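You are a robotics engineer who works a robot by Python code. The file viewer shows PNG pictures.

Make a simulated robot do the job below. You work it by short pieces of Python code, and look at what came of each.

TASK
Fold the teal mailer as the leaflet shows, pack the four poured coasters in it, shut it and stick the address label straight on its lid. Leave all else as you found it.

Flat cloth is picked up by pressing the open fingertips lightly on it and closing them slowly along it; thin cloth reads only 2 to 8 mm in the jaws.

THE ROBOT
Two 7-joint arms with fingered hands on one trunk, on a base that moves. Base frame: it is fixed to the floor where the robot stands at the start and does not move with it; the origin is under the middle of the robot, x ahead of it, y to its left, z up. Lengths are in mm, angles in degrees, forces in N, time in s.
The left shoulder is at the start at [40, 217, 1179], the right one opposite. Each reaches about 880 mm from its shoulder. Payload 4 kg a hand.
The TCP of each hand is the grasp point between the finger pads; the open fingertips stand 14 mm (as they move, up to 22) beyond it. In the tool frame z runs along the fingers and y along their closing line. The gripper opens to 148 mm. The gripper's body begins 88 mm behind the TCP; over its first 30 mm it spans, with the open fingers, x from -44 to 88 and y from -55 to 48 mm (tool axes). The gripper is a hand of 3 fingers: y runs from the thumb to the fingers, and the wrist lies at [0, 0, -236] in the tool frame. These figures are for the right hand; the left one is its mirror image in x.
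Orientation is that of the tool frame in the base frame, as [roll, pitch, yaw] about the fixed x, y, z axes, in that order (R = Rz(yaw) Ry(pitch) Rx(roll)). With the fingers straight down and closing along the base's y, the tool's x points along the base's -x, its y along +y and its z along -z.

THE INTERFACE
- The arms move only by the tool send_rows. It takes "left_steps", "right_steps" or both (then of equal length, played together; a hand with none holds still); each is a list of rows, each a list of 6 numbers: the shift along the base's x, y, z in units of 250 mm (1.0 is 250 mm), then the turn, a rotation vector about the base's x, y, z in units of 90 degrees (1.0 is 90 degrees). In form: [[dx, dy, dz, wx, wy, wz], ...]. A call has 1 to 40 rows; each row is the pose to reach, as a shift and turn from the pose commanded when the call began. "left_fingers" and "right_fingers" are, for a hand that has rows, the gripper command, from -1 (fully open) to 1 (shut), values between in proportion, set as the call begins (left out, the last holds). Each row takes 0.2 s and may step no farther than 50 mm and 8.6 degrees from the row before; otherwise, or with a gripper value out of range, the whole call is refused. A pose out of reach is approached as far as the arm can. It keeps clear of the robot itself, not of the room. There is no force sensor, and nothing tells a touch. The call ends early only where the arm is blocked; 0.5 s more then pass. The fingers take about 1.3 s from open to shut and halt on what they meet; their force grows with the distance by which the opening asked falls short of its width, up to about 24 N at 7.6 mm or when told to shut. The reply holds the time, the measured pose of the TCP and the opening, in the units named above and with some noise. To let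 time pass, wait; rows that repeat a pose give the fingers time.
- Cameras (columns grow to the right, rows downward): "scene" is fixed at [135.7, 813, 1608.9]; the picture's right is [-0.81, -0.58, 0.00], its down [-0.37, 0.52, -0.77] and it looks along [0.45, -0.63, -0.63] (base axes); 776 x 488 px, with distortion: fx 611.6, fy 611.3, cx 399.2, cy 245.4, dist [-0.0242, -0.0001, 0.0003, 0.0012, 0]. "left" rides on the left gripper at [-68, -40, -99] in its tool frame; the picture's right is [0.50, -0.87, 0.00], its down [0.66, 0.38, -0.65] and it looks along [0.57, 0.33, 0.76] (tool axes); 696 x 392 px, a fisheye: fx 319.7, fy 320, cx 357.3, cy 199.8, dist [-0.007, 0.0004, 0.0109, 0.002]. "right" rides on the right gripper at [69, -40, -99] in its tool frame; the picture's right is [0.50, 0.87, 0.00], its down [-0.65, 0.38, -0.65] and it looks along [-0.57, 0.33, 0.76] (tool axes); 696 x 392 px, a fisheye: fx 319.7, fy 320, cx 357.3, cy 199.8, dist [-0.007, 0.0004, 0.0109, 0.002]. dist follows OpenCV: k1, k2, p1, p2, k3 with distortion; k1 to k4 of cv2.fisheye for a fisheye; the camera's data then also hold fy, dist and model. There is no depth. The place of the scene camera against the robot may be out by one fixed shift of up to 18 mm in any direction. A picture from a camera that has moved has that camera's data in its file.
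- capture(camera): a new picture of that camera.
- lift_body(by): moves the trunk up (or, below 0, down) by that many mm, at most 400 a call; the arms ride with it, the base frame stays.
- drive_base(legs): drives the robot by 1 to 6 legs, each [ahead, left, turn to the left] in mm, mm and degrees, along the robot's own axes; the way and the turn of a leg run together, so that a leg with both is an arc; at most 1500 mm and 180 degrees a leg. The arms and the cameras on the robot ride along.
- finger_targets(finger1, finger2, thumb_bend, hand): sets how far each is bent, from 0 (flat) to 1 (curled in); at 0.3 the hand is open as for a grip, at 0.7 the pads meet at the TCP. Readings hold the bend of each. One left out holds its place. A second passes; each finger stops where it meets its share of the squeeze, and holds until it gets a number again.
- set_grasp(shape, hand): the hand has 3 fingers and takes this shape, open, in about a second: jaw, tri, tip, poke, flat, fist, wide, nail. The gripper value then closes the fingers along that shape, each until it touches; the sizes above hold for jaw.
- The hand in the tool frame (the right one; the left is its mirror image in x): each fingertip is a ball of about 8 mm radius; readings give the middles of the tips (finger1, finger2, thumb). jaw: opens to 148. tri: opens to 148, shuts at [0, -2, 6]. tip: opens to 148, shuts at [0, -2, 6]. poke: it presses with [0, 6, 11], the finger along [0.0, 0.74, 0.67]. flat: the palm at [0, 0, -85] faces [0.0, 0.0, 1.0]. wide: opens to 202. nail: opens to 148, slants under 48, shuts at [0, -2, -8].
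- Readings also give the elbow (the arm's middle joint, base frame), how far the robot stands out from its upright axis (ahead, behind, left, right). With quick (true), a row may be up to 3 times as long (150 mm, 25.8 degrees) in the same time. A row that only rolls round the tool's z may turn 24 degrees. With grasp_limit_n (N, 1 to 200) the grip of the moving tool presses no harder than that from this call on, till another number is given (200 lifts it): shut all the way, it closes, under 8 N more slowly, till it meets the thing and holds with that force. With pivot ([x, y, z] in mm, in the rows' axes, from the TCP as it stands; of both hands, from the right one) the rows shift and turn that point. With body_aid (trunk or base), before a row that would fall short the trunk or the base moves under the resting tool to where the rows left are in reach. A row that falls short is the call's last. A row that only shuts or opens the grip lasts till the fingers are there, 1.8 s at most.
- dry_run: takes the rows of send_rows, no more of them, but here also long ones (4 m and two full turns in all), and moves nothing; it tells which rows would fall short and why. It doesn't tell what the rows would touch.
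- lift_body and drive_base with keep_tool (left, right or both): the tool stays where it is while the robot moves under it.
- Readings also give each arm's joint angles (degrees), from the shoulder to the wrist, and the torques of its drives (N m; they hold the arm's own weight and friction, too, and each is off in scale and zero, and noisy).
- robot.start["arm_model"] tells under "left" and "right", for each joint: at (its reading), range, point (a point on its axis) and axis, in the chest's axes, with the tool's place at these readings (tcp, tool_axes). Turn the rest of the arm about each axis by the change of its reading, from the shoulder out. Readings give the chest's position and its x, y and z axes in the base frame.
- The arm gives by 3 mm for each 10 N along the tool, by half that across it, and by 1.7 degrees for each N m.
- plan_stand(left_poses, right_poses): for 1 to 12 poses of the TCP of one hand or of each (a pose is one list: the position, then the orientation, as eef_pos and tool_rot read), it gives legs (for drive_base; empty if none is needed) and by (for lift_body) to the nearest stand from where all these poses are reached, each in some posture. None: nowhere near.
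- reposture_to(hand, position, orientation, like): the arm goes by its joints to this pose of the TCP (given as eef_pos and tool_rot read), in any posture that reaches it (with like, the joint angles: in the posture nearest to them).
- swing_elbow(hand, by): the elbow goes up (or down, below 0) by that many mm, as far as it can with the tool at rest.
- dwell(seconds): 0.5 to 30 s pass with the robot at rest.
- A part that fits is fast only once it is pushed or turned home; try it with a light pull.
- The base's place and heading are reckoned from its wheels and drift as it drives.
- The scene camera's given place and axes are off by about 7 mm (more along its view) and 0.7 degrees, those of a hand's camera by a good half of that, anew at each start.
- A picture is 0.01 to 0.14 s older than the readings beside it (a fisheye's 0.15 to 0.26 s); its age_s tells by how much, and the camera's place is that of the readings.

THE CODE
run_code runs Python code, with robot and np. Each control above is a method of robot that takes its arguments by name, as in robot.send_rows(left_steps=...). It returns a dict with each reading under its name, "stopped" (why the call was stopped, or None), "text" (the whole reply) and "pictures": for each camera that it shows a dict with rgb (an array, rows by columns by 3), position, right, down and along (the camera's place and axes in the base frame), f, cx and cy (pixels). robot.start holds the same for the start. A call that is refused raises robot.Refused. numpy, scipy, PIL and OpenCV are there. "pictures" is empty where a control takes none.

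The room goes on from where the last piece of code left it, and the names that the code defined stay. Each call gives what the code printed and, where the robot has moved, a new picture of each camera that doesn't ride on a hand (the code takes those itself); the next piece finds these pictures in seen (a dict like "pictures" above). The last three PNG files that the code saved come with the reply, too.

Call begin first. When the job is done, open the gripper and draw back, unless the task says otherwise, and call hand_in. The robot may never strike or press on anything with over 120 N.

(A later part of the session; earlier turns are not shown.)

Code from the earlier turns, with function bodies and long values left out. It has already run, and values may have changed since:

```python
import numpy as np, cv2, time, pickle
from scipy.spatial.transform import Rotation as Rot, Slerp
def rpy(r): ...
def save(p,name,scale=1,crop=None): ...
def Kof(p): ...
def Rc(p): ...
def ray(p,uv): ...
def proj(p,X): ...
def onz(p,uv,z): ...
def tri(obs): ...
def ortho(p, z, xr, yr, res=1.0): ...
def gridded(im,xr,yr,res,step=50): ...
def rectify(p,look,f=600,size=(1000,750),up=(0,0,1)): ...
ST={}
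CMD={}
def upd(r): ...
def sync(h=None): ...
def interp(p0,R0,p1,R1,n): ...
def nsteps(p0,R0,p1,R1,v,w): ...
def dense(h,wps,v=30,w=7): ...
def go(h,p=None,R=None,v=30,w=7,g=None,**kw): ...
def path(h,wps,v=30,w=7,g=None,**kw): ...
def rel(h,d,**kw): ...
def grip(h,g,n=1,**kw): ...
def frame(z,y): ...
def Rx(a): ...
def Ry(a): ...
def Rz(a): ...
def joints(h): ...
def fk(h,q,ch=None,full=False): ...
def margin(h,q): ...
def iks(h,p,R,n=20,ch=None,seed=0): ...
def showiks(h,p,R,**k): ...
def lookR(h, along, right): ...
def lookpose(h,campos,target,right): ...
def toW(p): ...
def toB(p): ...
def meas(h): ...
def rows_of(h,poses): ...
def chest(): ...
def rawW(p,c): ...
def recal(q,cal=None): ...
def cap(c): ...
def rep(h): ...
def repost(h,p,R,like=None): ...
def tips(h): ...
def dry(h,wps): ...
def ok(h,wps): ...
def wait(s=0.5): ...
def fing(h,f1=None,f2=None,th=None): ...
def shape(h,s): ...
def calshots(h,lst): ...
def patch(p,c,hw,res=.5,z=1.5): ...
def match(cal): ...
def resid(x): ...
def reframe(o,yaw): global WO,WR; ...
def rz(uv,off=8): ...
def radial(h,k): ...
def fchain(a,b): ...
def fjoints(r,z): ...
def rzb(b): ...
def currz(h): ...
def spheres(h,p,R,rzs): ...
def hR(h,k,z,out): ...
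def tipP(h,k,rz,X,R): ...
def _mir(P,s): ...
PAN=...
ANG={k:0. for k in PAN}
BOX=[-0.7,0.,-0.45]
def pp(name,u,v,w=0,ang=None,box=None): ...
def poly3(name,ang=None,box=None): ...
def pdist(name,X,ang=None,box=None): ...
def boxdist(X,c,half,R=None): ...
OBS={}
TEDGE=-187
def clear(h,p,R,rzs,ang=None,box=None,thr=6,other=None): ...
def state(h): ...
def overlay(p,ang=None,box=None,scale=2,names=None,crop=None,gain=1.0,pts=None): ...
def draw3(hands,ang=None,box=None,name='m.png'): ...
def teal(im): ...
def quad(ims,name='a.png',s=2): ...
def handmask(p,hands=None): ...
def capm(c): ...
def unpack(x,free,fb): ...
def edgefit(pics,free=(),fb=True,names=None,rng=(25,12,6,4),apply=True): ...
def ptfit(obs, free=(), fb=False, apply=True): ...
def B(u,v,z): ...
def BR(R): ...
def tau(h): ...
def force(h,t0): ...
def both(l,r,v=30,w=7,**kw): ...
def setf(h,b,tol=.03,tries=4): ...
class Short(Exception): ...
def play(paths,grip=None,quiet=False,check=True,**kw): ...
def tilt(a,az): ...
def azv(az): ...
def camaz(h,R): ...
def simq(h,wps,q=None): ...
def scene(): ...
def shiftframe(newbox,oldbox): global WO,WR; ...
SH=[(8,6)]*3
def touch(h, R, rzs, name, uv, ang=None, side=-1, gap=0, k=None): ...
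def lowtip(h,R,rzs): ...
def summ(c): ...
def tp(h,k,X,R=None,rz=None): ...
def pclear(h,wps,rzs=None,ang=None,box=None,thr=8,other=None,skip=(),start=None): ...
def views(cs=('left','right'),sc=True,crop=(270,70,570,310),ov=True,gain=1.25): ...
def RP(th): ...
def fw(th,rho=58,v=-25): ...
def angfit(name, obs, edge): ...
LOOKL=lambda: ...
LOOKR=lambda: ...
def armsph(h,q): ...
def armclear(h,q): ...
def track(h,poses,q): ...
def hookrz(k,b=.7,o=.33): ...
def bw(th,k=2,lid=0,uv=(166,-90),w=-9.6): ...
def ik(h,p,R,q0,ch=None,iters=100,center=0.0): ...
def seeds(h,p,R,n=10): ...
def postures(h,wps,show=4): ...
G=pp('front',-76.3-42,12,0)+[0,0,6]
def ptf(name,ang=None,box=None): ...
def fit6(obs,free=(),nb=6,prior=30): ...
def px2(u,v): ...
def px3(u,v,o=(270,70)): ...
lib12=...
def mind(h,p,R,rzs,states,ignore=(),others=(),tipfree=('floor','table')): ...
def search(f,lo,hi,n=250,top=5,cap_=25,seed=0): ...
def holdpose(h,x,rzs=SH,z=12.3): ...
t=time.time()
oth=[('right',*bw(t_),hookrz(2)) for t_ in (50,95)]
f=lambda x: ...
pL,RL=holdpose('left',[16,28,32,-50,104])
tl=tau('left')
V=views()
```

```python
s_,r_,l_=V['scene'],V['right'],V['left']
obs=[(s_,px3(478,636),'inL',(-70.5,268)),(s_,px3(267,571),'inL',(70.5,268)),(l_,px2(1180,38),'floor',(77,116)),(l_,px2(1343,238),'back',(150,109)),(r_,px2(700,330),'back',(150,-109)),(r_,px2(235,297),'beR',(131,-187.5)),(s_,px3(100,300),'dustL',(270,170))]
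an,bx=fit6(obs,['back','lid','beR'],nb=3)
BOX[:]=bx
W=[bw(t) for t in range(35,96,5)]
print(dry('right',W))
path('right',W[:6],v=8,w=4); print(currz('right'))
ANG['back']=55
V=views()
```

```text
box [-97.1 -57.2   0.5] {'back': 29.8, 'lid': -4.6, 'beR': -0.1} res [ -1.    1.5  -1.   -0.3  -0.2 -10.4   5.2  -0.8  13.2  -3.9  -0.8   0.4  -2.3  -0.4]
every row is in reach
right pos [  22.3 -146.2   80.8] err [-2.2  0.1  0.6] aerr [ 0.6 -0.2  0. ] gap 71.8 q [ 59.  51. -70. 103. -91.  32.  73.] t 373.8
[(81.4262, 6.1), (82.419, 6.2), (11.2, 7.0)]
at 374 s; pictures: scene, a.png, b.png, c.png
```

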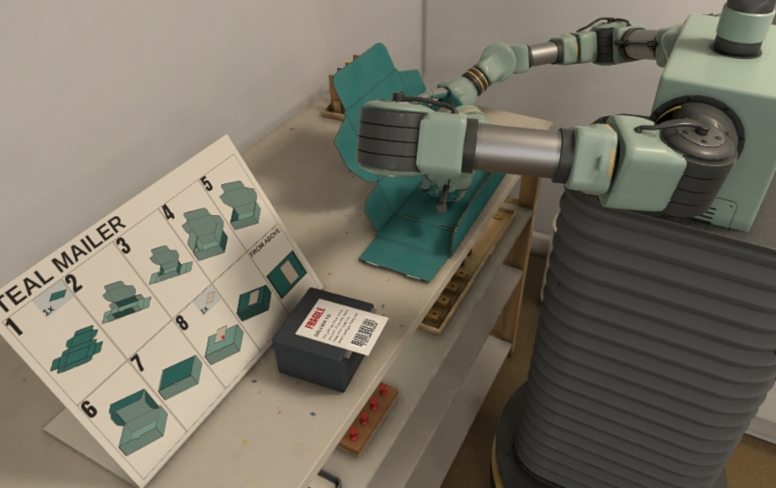

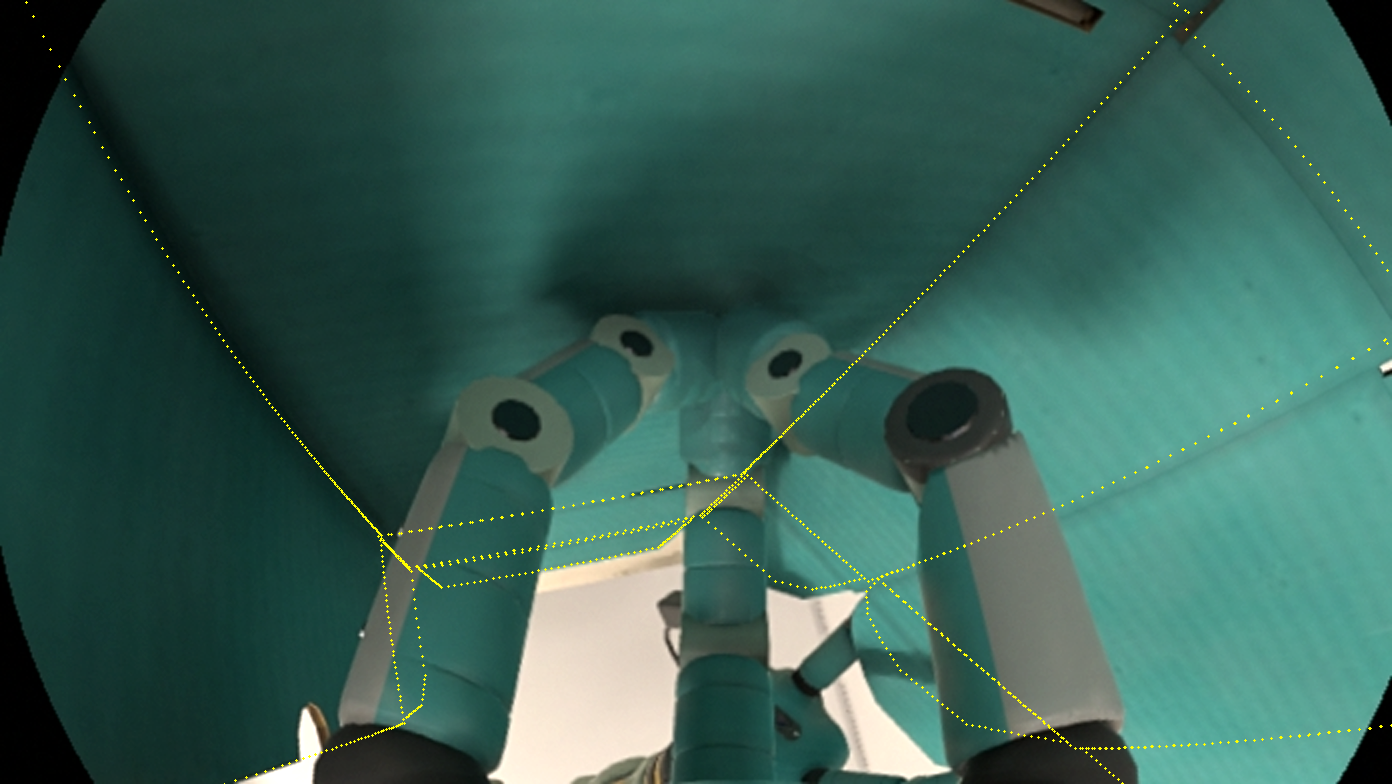

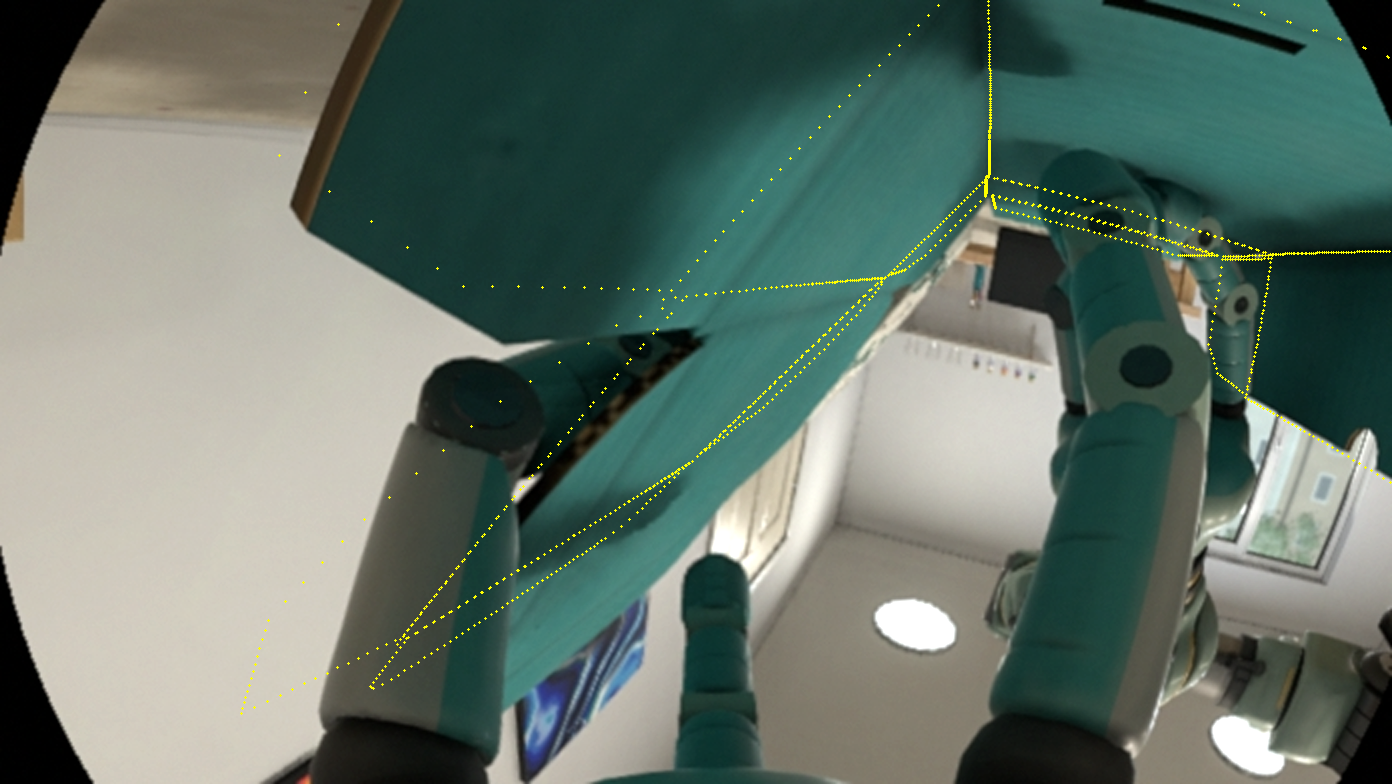

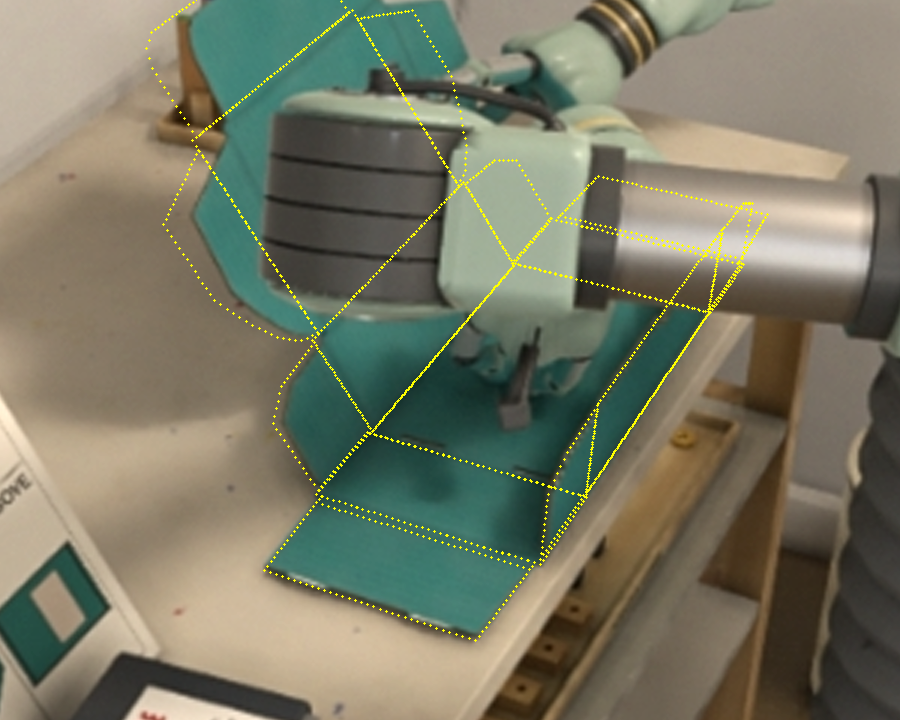

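```python
path('right',W[6:],v=8,w=4); print(currz('right'), toW(ST['right_elbow']))
ANG['back']=93; ANG['lid']=5
V=views(crop=(270,30,570,310))
```

```text
right pos [ -30.8 -148.1   93.3] err [-2.6 -1.3  1.6] aerr [ 0.7 -0.3  0.3] gap 72.0 q [  39.   55.  -58.  120. -135.   15.   83.] t 377.2
[(81.4262, 6.1), (82.419, 6.2), (9.1, 7.3)] [-353.2 -542.2  140.6]
at 377 s; pictures: scene, a.png, b.png, c.png
```

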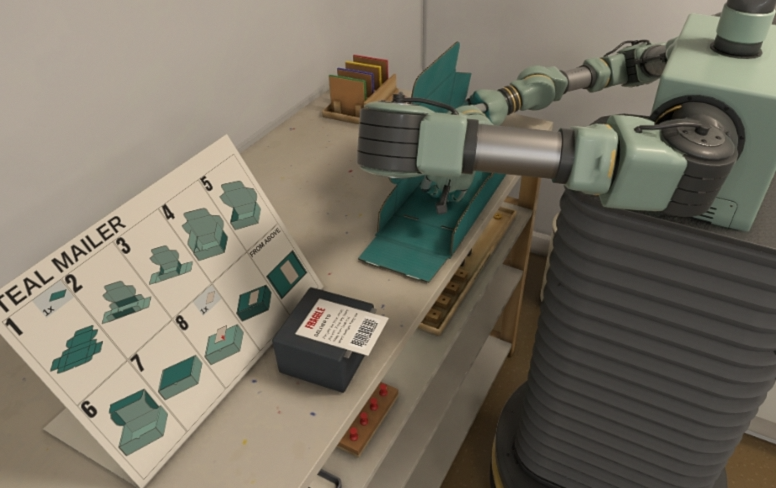

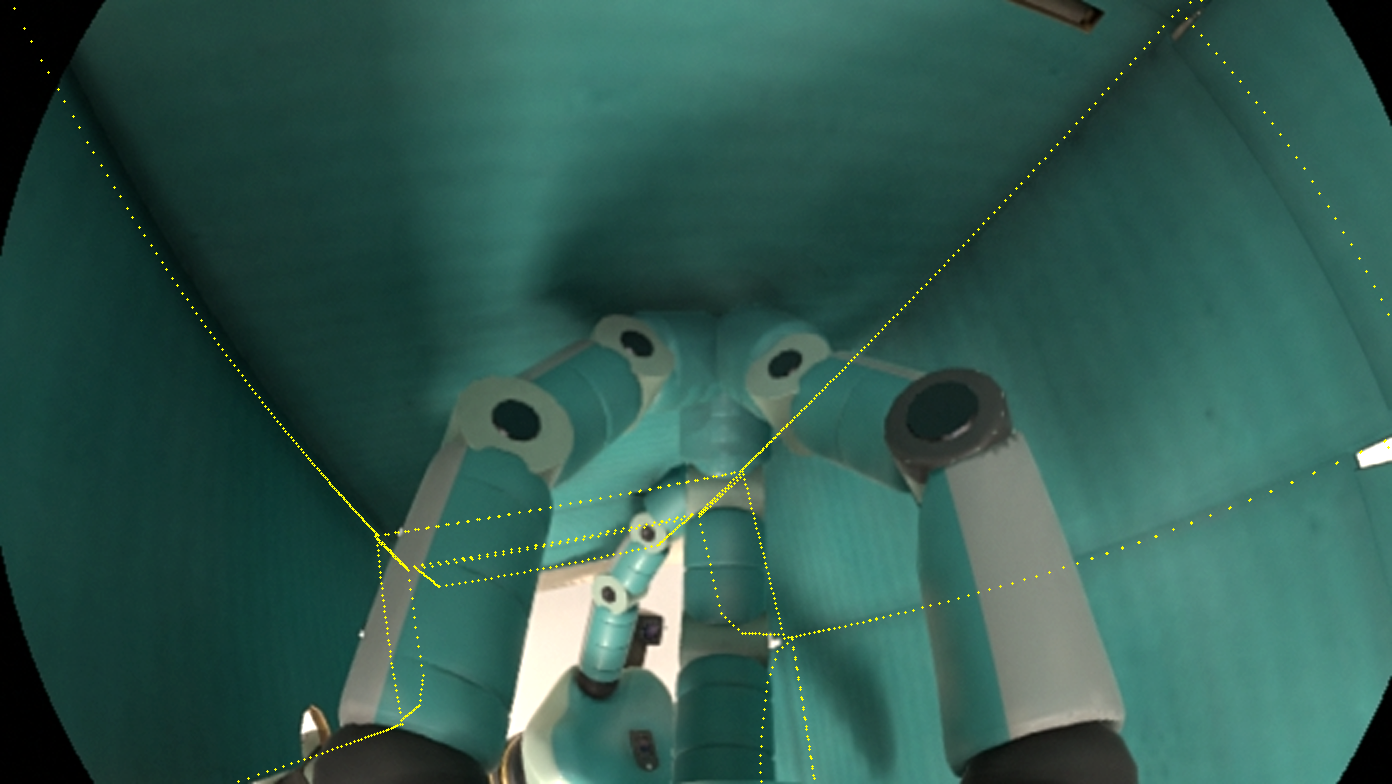

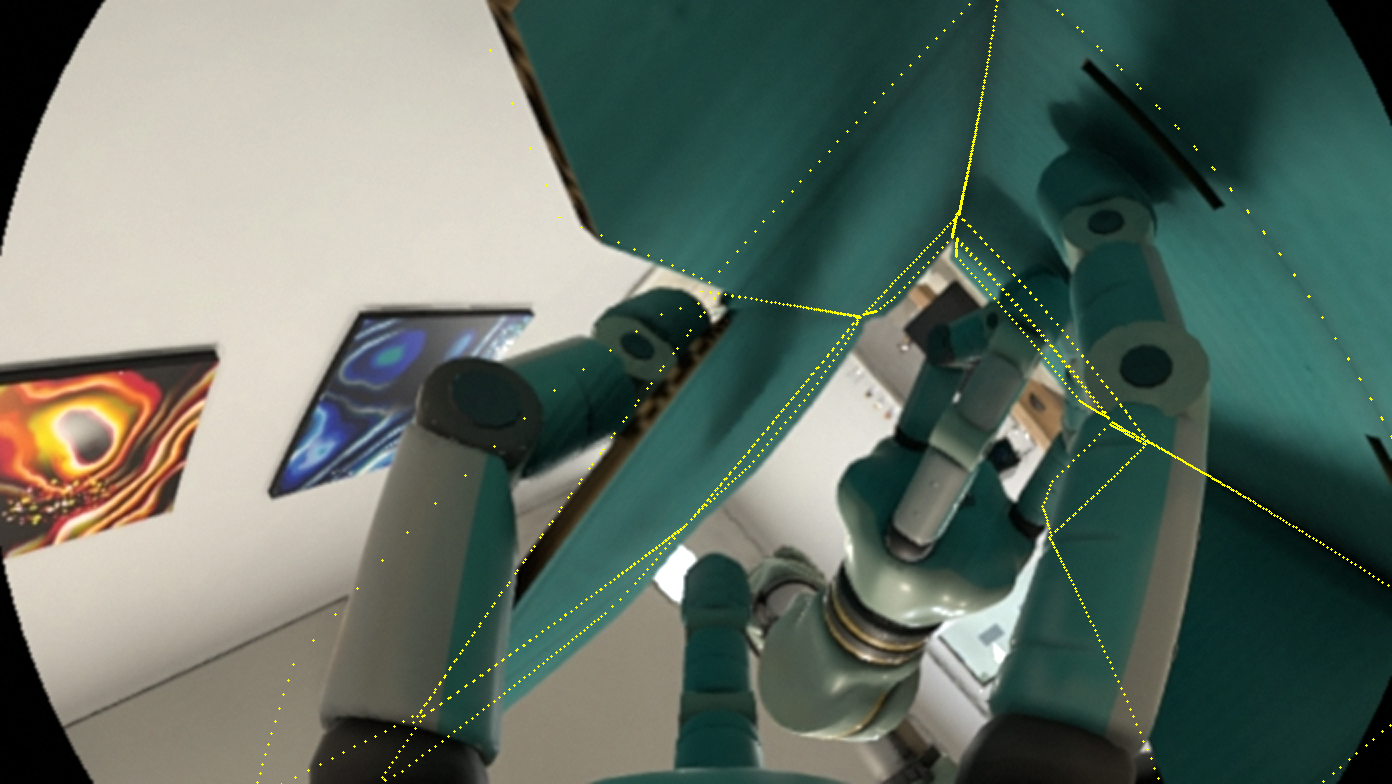

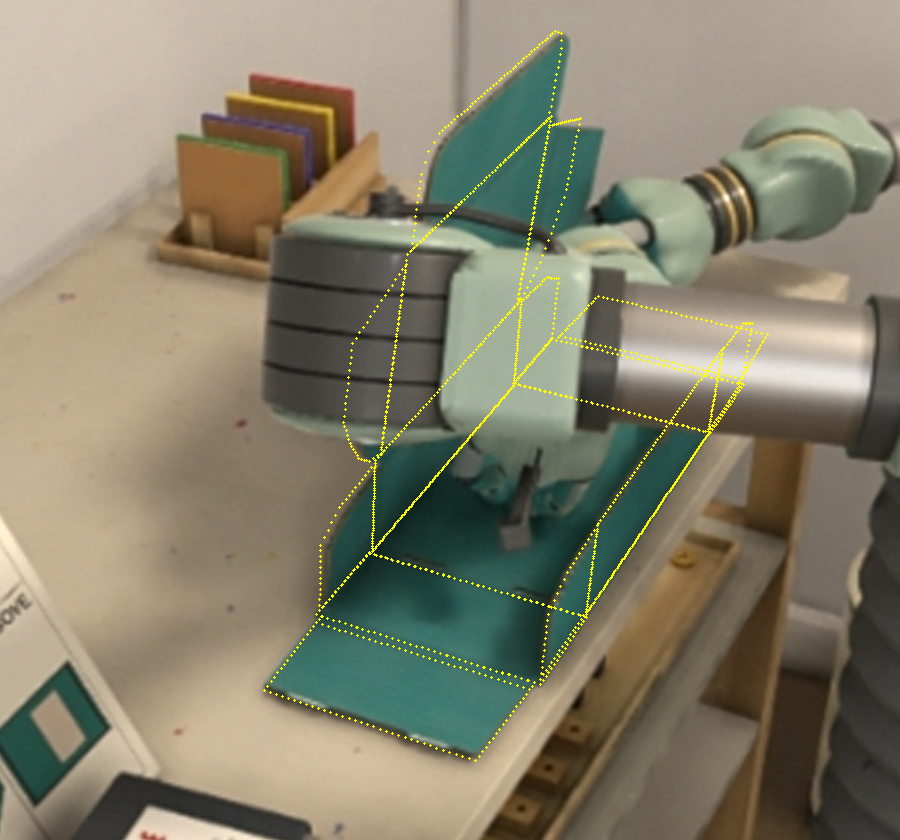

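```python
path('right',[bw(t) for t in range(90,39,-5)],v=10,w=5)
p,R=bw(40); go('right',p+[0,-110,25],R,v=15)
go('right',p+[-30,-130,120],R,v=25)
ANG['back']=52; ANG['lid']=-3
V=views(crop=(270,30,570,310))
```

```text
right pos [  47.7 -146.8   61.8] err [-0.7 -0.6  1.5] aerr [ 0.2 -0.   0. ] gap 71.0 q [ 64.  45. -72.  89. -80.  46.  72.] t 382.7
right pos [  48.5 -257.4   85.4] err [ 0.1 -1.3  0.1] aerr [ 0.2 -0.   0. ] gap 71.0 q [ 64.  54. -67.  83. -71.  60.  53.] t 384.8
right pos [  18.2 -277.2  180.5] err [-0.2 -1.1  0.2] aerr [ 0.2 -0.  -0. ] gap 71.0 q [ 72.  61. -65.  91. -72.  66.  62.] t 386.3
at 386 s; pictures: scene, a.png, b.png, c.png
```

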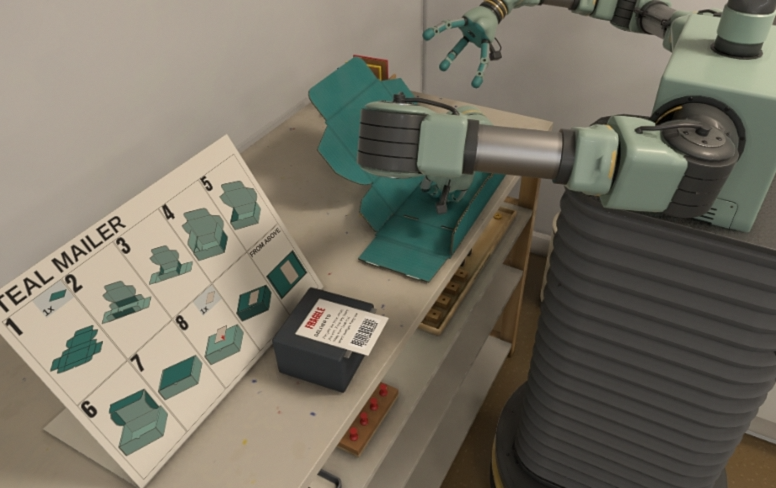

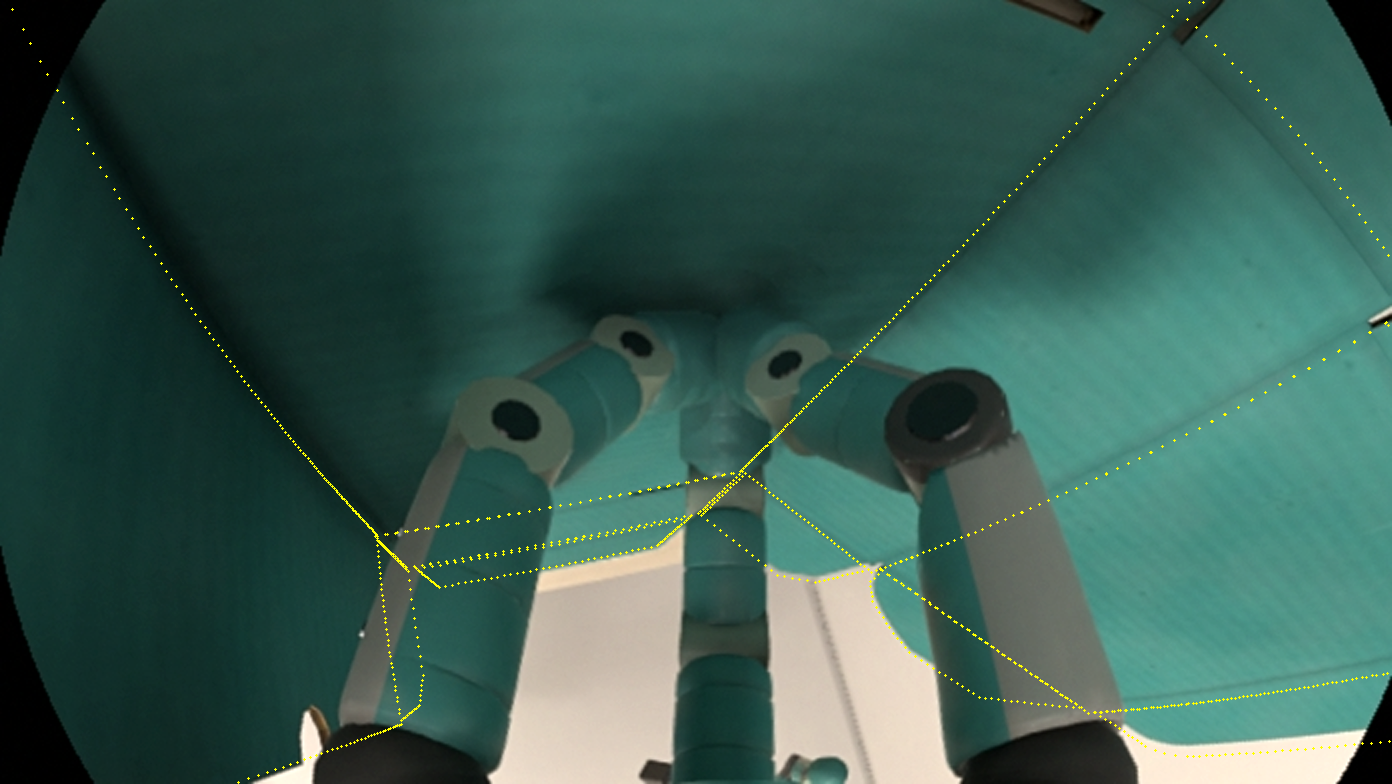

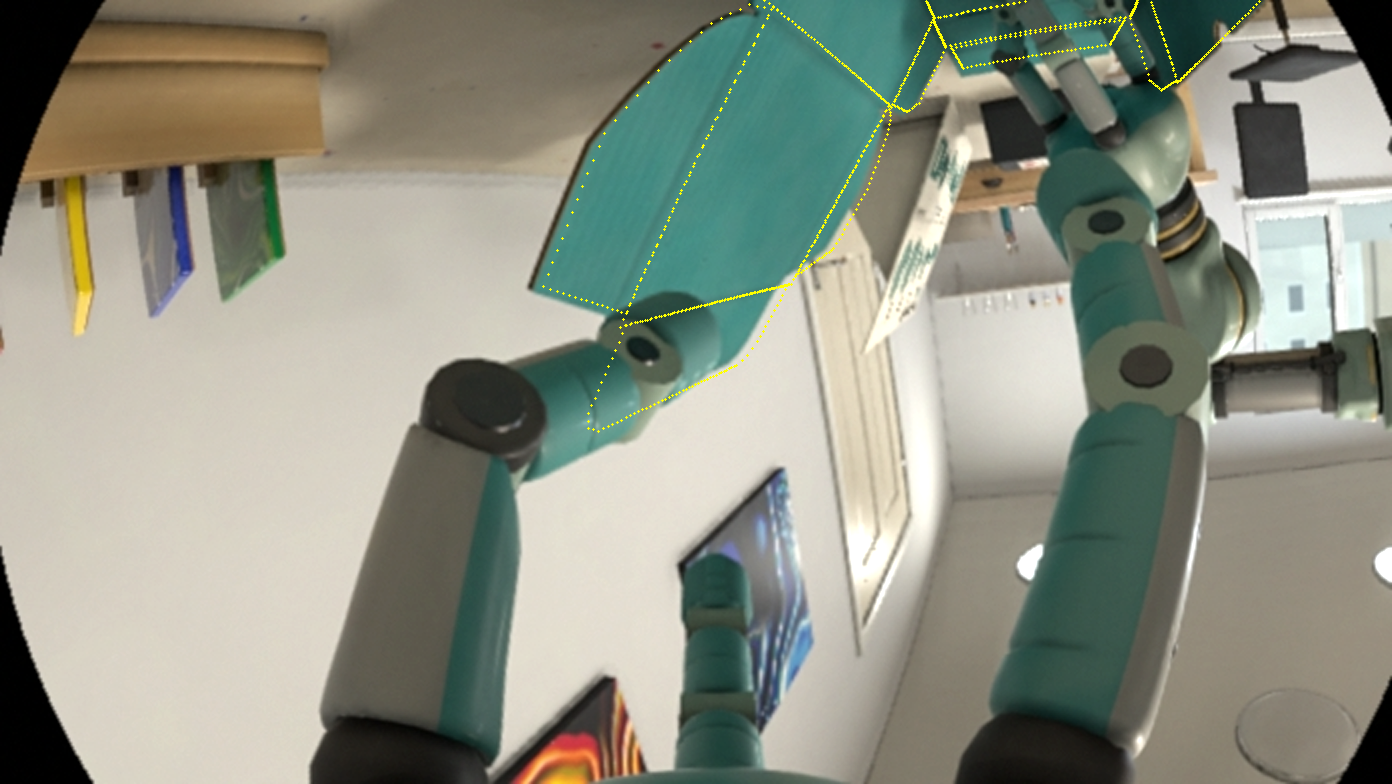

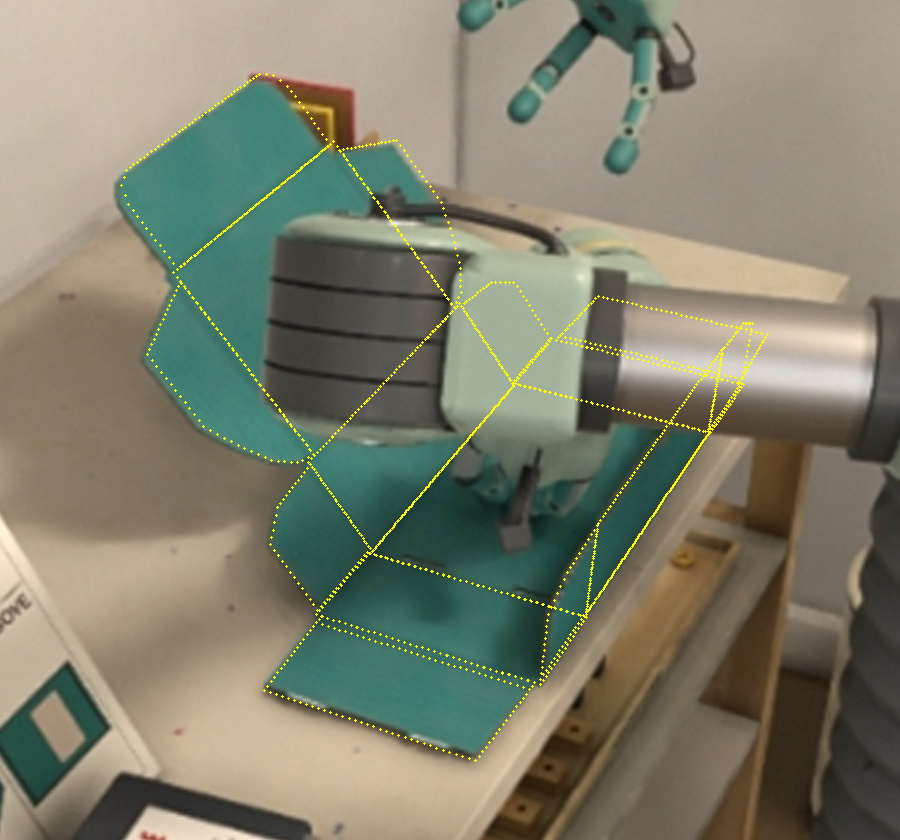

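```python
ANG['back']=50.5; ANG['lid']=-3
for lid in (0,-15):
    f=lambda x: mind('left',*holdpose('left',x),SH,[{'back':133,'lid':lid},{'back':100,'lid':0}])
    o=search(f,[-45,30,25,-130,-60],[20,105,68,-40,300],n=300,top=4)
def pushpose(h,k,rz,name,uv,ang,R,side=-1,gap=0):
    return tipP(h,k,rz,pp(name,uv[0],uv[1],side*(9.5+gap),ang),R),R
def reachm(h,p,R):
    c,C=chest(); sh=c+C@np.array([35.7,217*(1 if h=='left' else -1),0]); return np.linalg.norm(p-R.apply([0,0,236])-sh)
def cfg(k,b,o):
    r=[rzb(o)]*3; r[k]=rzb(b); return r
def bp(th,x,k=2):
    R=BR(hR('right',k,tilt(x[0],x[1]),Rot.from_rotvec(tilt(x[0],x[1])*np.radians(x[2])).apply([-1,0,0])))
    return pushpose('right',k,rzb(x[3]),'back',(76.3+63,x[4]),{'back':th},R)
def f(x):
    out=[]
    for th in (48,75,100,133):
        p,R=bp(th,x); out.append(mind('right',p,R,cfg(2,x[3],.62),[{'back':th,'lid':0}],tipfree=('back','table','lid'))); out.append((round((632-reachm('right',p,R))/2,1),'reach'))
    return min(out)
o=search(f,[40,60,-60,.1,-100],[90,120,60,.45,-60],n=120,top=3)
```

```text
(-0.4, 'sideL:f0_2') [-15. 105.  66. -85. -49.]
(-8.5, 'front:f2_1') [-38.  83.  39. -51. 282.]
(-8.7, 'front:f0_1') [-40.  96.  56. -43. 123.]
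(-8.9, 'front:f2_1') [-23.  66.  47. -53. 260.]
(1.1, 'sideL:f1_2') [ 11. 105.  59. -66. 254.]
(0.9, 'feL:palm') [-18. 101.  60. -84. -43.]
(-3.6, 'front:palm') [-19.  48.  33. -43. 169.]
(-4.7, 'lid:f2_0') [ -5.  70.  50. -64.  52.]
(3.4, 'beR:f2_2') [ 90.  69.  -8.   0. -94.]
(0.5, 'dustR:f2_1') [ 57.  80.  11.   0. -98.]
(-5.4, 'table:f1_1') [ 73.  81.   6.   0. -69.]
at 386 s; pictures: none, as the robot has not moved
```

```python
lib12b=r'''
def mind(h,p,R,rzs,states,ignore=(),others=(),tipfree=('floor','table'),soft={}):
    X,r,nm=spheres(h,p,R,rzs); best=(1e9,'')
    low=np.array([m[0]=='f' and (m.endswith('tip') or m.endswith('_2')) for m in nm]); mid=np.array([m.endswith('_1') for m in nm])
    def add(n,d):
        nonlocal best
        if n in tipfree: d=np.where(low,np.where(d<-1.8,d*5,99),np.where(mid,d*4+4,d))
        d=d+soft.get(n,0); i=d.argmin()
        if d[i]<best[0]: best=(round(float(d[i]),1),n+':'+nm[i])
    done=set()
    for ang in states:
        for n in PAN:
            if n in ignore: continue
            key=(n,)+tuple(np.round(poly3(n,ang),0).ravel())
            if key in done: continue
            done.add(key); add(n,pdist(n,X,ang)-r-1.4)
    add('table',boxdist(X,[TEDGE+300,200,-14],np.array([300,640,15]))-r)
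    for n,(c,half,Ro) in OBS.items(): add(n,boxdist(X,c,np.array(half),Ro)-r-15)
    for o in others:
        X2,r2,_=spheres(*o); add('other',(np.linalg.norm(X[:,None]-X2[None],axis=-1)-r2[None]).min(1)-r-12)
    return best
def pushpose(h,k,rz,name,uv,ang,R,side=-1,gap=0):
    return tipP(h,k,rz,pp(name,uv[0],uv[1],side*(9.5+gap),ang),R),R
def reachm(h,p,R):
    c,C=chest(); sh=c+C@np.array([35.7,217*(1 if h=='left' else -1),0]); return np.linalg.norm(p-R.apply([0,0,236])-sh)
def cfg(k,b,o):
    r=[rzb(o)]*3; r[k]=rzb(b); return r
'''
open('lib12b.py','w').write(lib12b); exec(lib12b)
f=lambda x: mind('left',*holdpose('left',x),SH,[{'back':133,'lid':0},{'back':110,'lid':0}],tipfree=('floor','table','sideL'),soft={'dustL':10,'beL':10,'feL':8})
o=search(f,[-35,80,35,-110,-90],[20,135,66,-60,270],n=300,top=5)
def f2(ths):
    def f(x):
        out=[]
        for th in ths:
            p,R=bp(th,x); out.append(mind('right',p,R,cfg(2,x[3],.62),[{'back':th,'lid':0}],tipfree=('back','table','lid'),soft={'beR':12,'dustR':12})); out.append((round((632-reachm('right',p,R))/2,1),'reach'))
        return min(out)
    return f
for ths in ((48,),(80,),(133,),(48,75,100,133)):
    print(ths); o=search(f2(ths),[20,50,-60,.3,-90],[90,130,60,.31,-70],n=100,top=2)
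```

```text
(13.5, 'stripL:f1_1') [-25. 132.  57. -79. 235.]
(12.0, 'stripL:f1_1') [-11. 130.  59. -81. 238.]
(11.9, 'dustL:f0_0') [ -28.  133.   56. -106.  213.]
(10.3, 'feL:f1_0') [-22. 111.  61. -88. -48.]
(4.9, 'sideL:f1_1') [ 11. 106.  65. -66. 259.]
(48,)
(3.5, 'back:f2_1') [ 88.  77. -13.   0. -74.]
(2.9, 'back:f2_1') [ 90.  76. -19.   0. -85.]
(80,)
(np.float64(19.8), 'reach') [ 42.  89.  25.   0. -76.]
(19.4, 'dustR:f2_1') [ 32.  99.  48.   0. -78.]
(133,)
(42.8, 'dustR:f2_tip') [ 20. 102. -50.   0. -70.]
(42.4, 'dustR:f2_tip') [ 20.  83. -31.   0. -70.]
(48, 75, 100, 133)
(3.5, 'back:f2_1') [ 88.  77. -13.   0. -74.]
(2.9, 'back:f2_1') [ 90.  76. -19.   0. -85.]
at 386 s; pictures: none, as the robot has not moved
```

```python
def bp2(th,k):
    x=[np.interp(th,[48,62,85,133],v) for v in ([86,78,55,35],[78,80,86,90],[-13,-8,8,0])]+[.3,-70]
    return bp(th,x,k)
TH=[40,48,55,62,70,85,100,115,133]
for k in range(3):
    W=[bp2(t,k) for t in TH]
    print(k,[mind('right',p,R,cfg(k,.3,.62),[{'back':max(t,50),'lid':0}],tipfree=('back','table','lid'),soft={'beR':12,'dustR':12}) for (p,R),t in zip(W,TH)])
    W=[(W[0][0]+[-15,-130,100],W[0][1]),(W[0][0]+[-5,-120,10],W[0][1])]+W
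    print([round(reachm('right',*w)) for w in W])
    postures('right',W); print(dry('right',W))
pL2,RL2=holdpose('left',[-20,120,58,-83,238])
print(mind('left',pL2,RL2,SH,[{'back':133,'lid':0}],tipfree=('floor','table','sideL')))
postures('left',[(pL2+[0,0,90],RL2),(pL2,RL2)]); print(dry('left',[(pL2+[0,0,90],RL2),(pL2,RL2)]),simq('left',[(pL2+[0,0,90],RL2),(pL2,RL2)]))
```

```text
0 [(-21.0, 'table:cam'), (-21.0, 'table:cam'), (-21.0, 'table:cam'), (-10.5, 'table:cam'), (8.0, 'table:cam'), (21.6, 'lid:f0_0'), (29.8, 'lid:f0_0'), (35.4, 'dustR:f0_2'), (39.4, 'dustR:f0_2')]
[626, 657, 631, 624, 617, 609, 602, 588, 571, 555, 538]
  none; seeds 4
right hand would fall short: row 2 (row 2: the arm is stretched; short by 22.0 mm and 0.0 degrees; another posture of the arm reaches the last pose; with body_aid the robot looks for a place from which the rows are in reach)
1 [(1.6, 'rack:cam'), (6.8, 'rack:cam'), (7.9, 'back:f1_1'), (10.1, 'rack:cam'), (10.6, 'rack:cam'), (18.3, 'rack:cam'), (29.8, 'lid:f1_0'), (35.4, 'dustR:f1_2'), (39.4, 'dustR:f1_2')]
[626, 657, 631, 624, 617, 609, 602, 588, 571, 555, 538]
  none; seeds 4
right hand would fall short: row 2 (row 2: the arm is stretched; short by 21.0 mm and 0.0 degrees; another posture of the arm reaches the last pose; with body_aid the robot looks for a place from which the rows are in reach)
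2 [(13.7, 'table:f1_0'), (11.7, 'back:f2_0'), (7.9, 'back:f2_1'), (12.3, 'lid:f2_1'), (-1.1, 'dustR:cam'), (21.6, 'lid:f2_0'), (29.8, 'lid:f2_0'), (35.4, 'dustR:f2_2'), (39.4, 'dustR:f2_2')]
[626, 657, 631, 624, 617, 609, 602, 588, 571, 555, 538]
  none; seeds 5
right hand would fall short: row 2 (row 2: the arm is stretched; short by 17.0 mm and 0.0 degrees; another posture of the arm reaches the last pose; with body_aid the robot looks for a place from which the rows are in reach)
(-1.4, 'feL:f2_0')
  m22 [ 77.  63. -90. 122. 126. -39.  29.] -> [ 65.  60. -90. 116. 124. -33.  15.] arm 41 printer
  m22 [ 48.  58. -50. 122. 119. -61.  45.] -> [ 36.  55. -51. 116. 114. -56.  32.] arm 21 printer
  m2 [ 117.   52. -145.  122.    2.   19.  129.] -> [  97.   52. -136.  116.    1.   16.  120.] arm 60 printer
  m1 [ 103.   60. -124.  122.  -45.   23.  171.] -> [  85.   58. -118.  116.  -43.   20.  160.] arm 51 printer
every row is in reach end [  79.   59. -110.  116.  137.  -23.    0.    0.] min [ 69. -53.  -3.] max [122. 137. -23.  14.   0.]
at 386 s; pictures: scene
```

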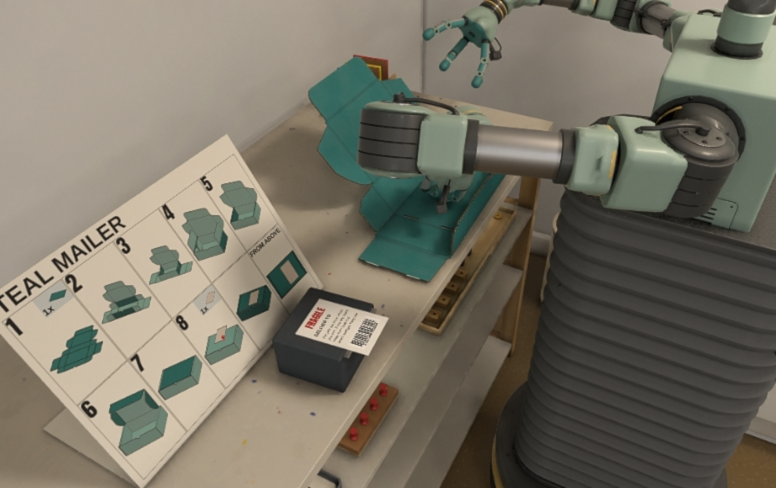

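```python
def bp3(th,x,k=2):
    R=BR(hR('right',k,tilt(x[0],x[1]),Rot.from_rotvec(tilt(x[0],x[1])*np.radians(x[2])).apply([-1,0,0])))
    return pushpose('right',k,rzb(.3),'back',(x[3],x[4]),{'back':th},R)
def f3(ths):
    def f(x):
        out=[]
        for th in ths:
            p,R=bp3(th,x); out.append(mind('right',p,R,cfg(2,.3,.62),[{'back':th,'lid':0}],tipfree=('back','lid'),soft={'beR':12,'dustR':12,'table':-15})); out.append((round((630-reachm('right',p,R))/1.5,1),'reach'))
        return min(out)
    return f
for ths,um in (((47,),230),((62,),200),((78,),170),((92,),140)):
    print(ths); o=search(f3(ths),[30,50,-40,139,-92],[95,110,40,um,-70],n=120,top=2)
```

```text
(47,)
(4.9, 'dustR:f2_0') [ 77.  66.  17. 198. -87.]
(np.float64(1.1), 'reach') [ 71.  73.  40. 221. -79.]
(62,)
(13.1, 'dustR:f2_1') [ 71.  76.  29. 198. -85.]
(np.float64(12.3), 'reach') [ 95.  73. -13. 188. -73.]
(78,)
(19.3, 'dustR:f2_1') [ 31.  93.  21. 155. -86.]
(17.1, 'table:f1_1') [ 66.  83.  12. 158. -85.]
(92,)
(28.5, 'lid:f2_0') [ 31.  93.  -4. 139. -72.]
(28.4, 'lid:f2_0') [ 31.  93.   1. 140. -76.]
at 386 s; pictures: none, as the robot has not moved
```

```python
def bp4(th,k=2):
    T=[42,62,78,92,133]; X=np.array([[77,67,17,198,-85],[71,76,22,192,-85],[52,86,15,160,-82],[35,90,0,139,-74],[30,90,0,139,-70]],float)
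    return bp3(th,[np.interp(th,T,X[:,i]) for i in range(5)],k)
C2=cfg(2,.3,.62)
A1=bp3(42,[77,52,17,198,-190]); A0=(A1[0]+[-40,-20,90],A1[1]); A2=bp3(42,[77,60,17,198,-140])
W=[A0,A1,A2]+[bp4(t) for t in (42,50,62,70,78,85,92,110,133)]
print([round(reachm('right',*w)) for w in W])
print(pclear('right',W[:4],C2,thr=20))
print([mind('right',*bp4(t),C2,[{'back':t,'lid':0}],tipfree=('back','lid'),others=[('left',pL2,RL2,SH)]) for t in (50,56,62,70,78,85,92,110,133)])
print(dry('right',W)); print(simq('right',W))
pL2,RL2=holdpose('left',[-18,122,56,-83,238])
print(pclear('left',[(CMD['left'][0]+[0,0,25],None),(B(-5,70,100),None),(pL2+[0,0,70],RL2),(pL2,RL2)],SH,thr=12))
```

```text
[536, 585, 601, 615, 612, 607, 600, 596, 587, 581, 560, 538]
{'dustR': (8.0, 'f2_0'), 'table': (16.3, 'f1_1'), 'lid': (14.2, 'f2_2')}
[(-4.0, 'dustR:f2_0'), (-0.7, 'dustR:f2_0'), (1.0, 'dustR:f2_1'), (1.4, 'dustR:cam'), (6.6, 'dustR:f2_1'), (11.0, 'dustR:f2_1'), (18.2, 'dustR:f2_1'), (23.8, 'dustR:f2_2'), (28.5, 'dustR:f2_2')]
every row is in reach
end [ 111.   18. -146.   77.  -23.   50.  171.    6.] min [-69.  38.  67.] max [ 87. -10.  68. 171.   6.]
{'floor': (-1.7, 'f0_tip'), 'table': (1.6, 'f0_tip'), 'feL': (1.1, 'f2_0'), 'sideL': (1.0, 'f1_tip')}
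at 386 s; pictures: scene
```

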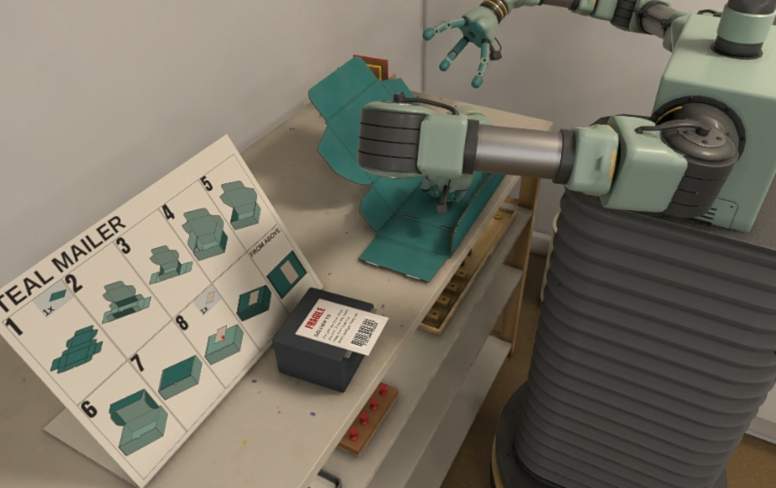

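```python
def bp4(th,k=2):
    T=[42,62,78,92,133]; X=np.array([[77,67,17,198,-85],[71,76,22,192,-85],[55,84,15,160,-82],[48,86,8,139,-74],[48,84,8,139,-70]],float)
    return bp3(th,[np.interp(th,T,X[:,i]) for i in range(5)],k)
W=[A0,A1,A2]+[bp4(t) for t in (42,50,62,70,78,85,92,110,133)]
print([mind('right',*bp4(t),C2,[{'back':t,'lid':0}],tipfree=('back','lid'),others=[('left',pL2,RL2,SH)]) for t in (78,85,92,110,133)])
print(simq('right',W))
setf('right',(.62,.62,.3))
path('right',[A0,A1,A2,bp4(42),bp4(48)],v=15)
path('left',[(CMD['left'][0]+[0,0,35],None),(B(-5,70,100),None),(pL2+[0,0,70],RL2),(pL2+[0,0,10],RL2)],v=15)
V=views(crop=(270,30,570,310))
```

```text
[(6.0, 'dustR:f2_1'), (8.9, 'dustR:f2_1'), (13.3, 'dustR:f2_1'), (18.1, 'dustR:f2_1'), (22.8, 'dustR:f2_2')]
end [ 102.   33. -133.   82.  -20.   43.  171.    0.] min [-69.  38.  67.] max [ 87. -10.  68. 171.   0.]
right fingers [23.4  6.2 22.8  5.8 86.1  4.3]
right pos [ 139.  -177.9   69.2] err [ 0.2 -0.1  0.6] aerr [-0.1  0.1  0.2] gap 86.0 q [  77.   33. -102.   50.  -15.   60.  161.] t 398.5
left pos [-124.6   65.8   29.6] err [-1.6 -0.4  0.2] aerr [ 0.   0.  -0.2] gap 0.1 q [  86.   58. -116.  118.  134.  -22.    6.] t 406.1
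at 406 s; pictures: scene, a.png, b.png, c.png
```

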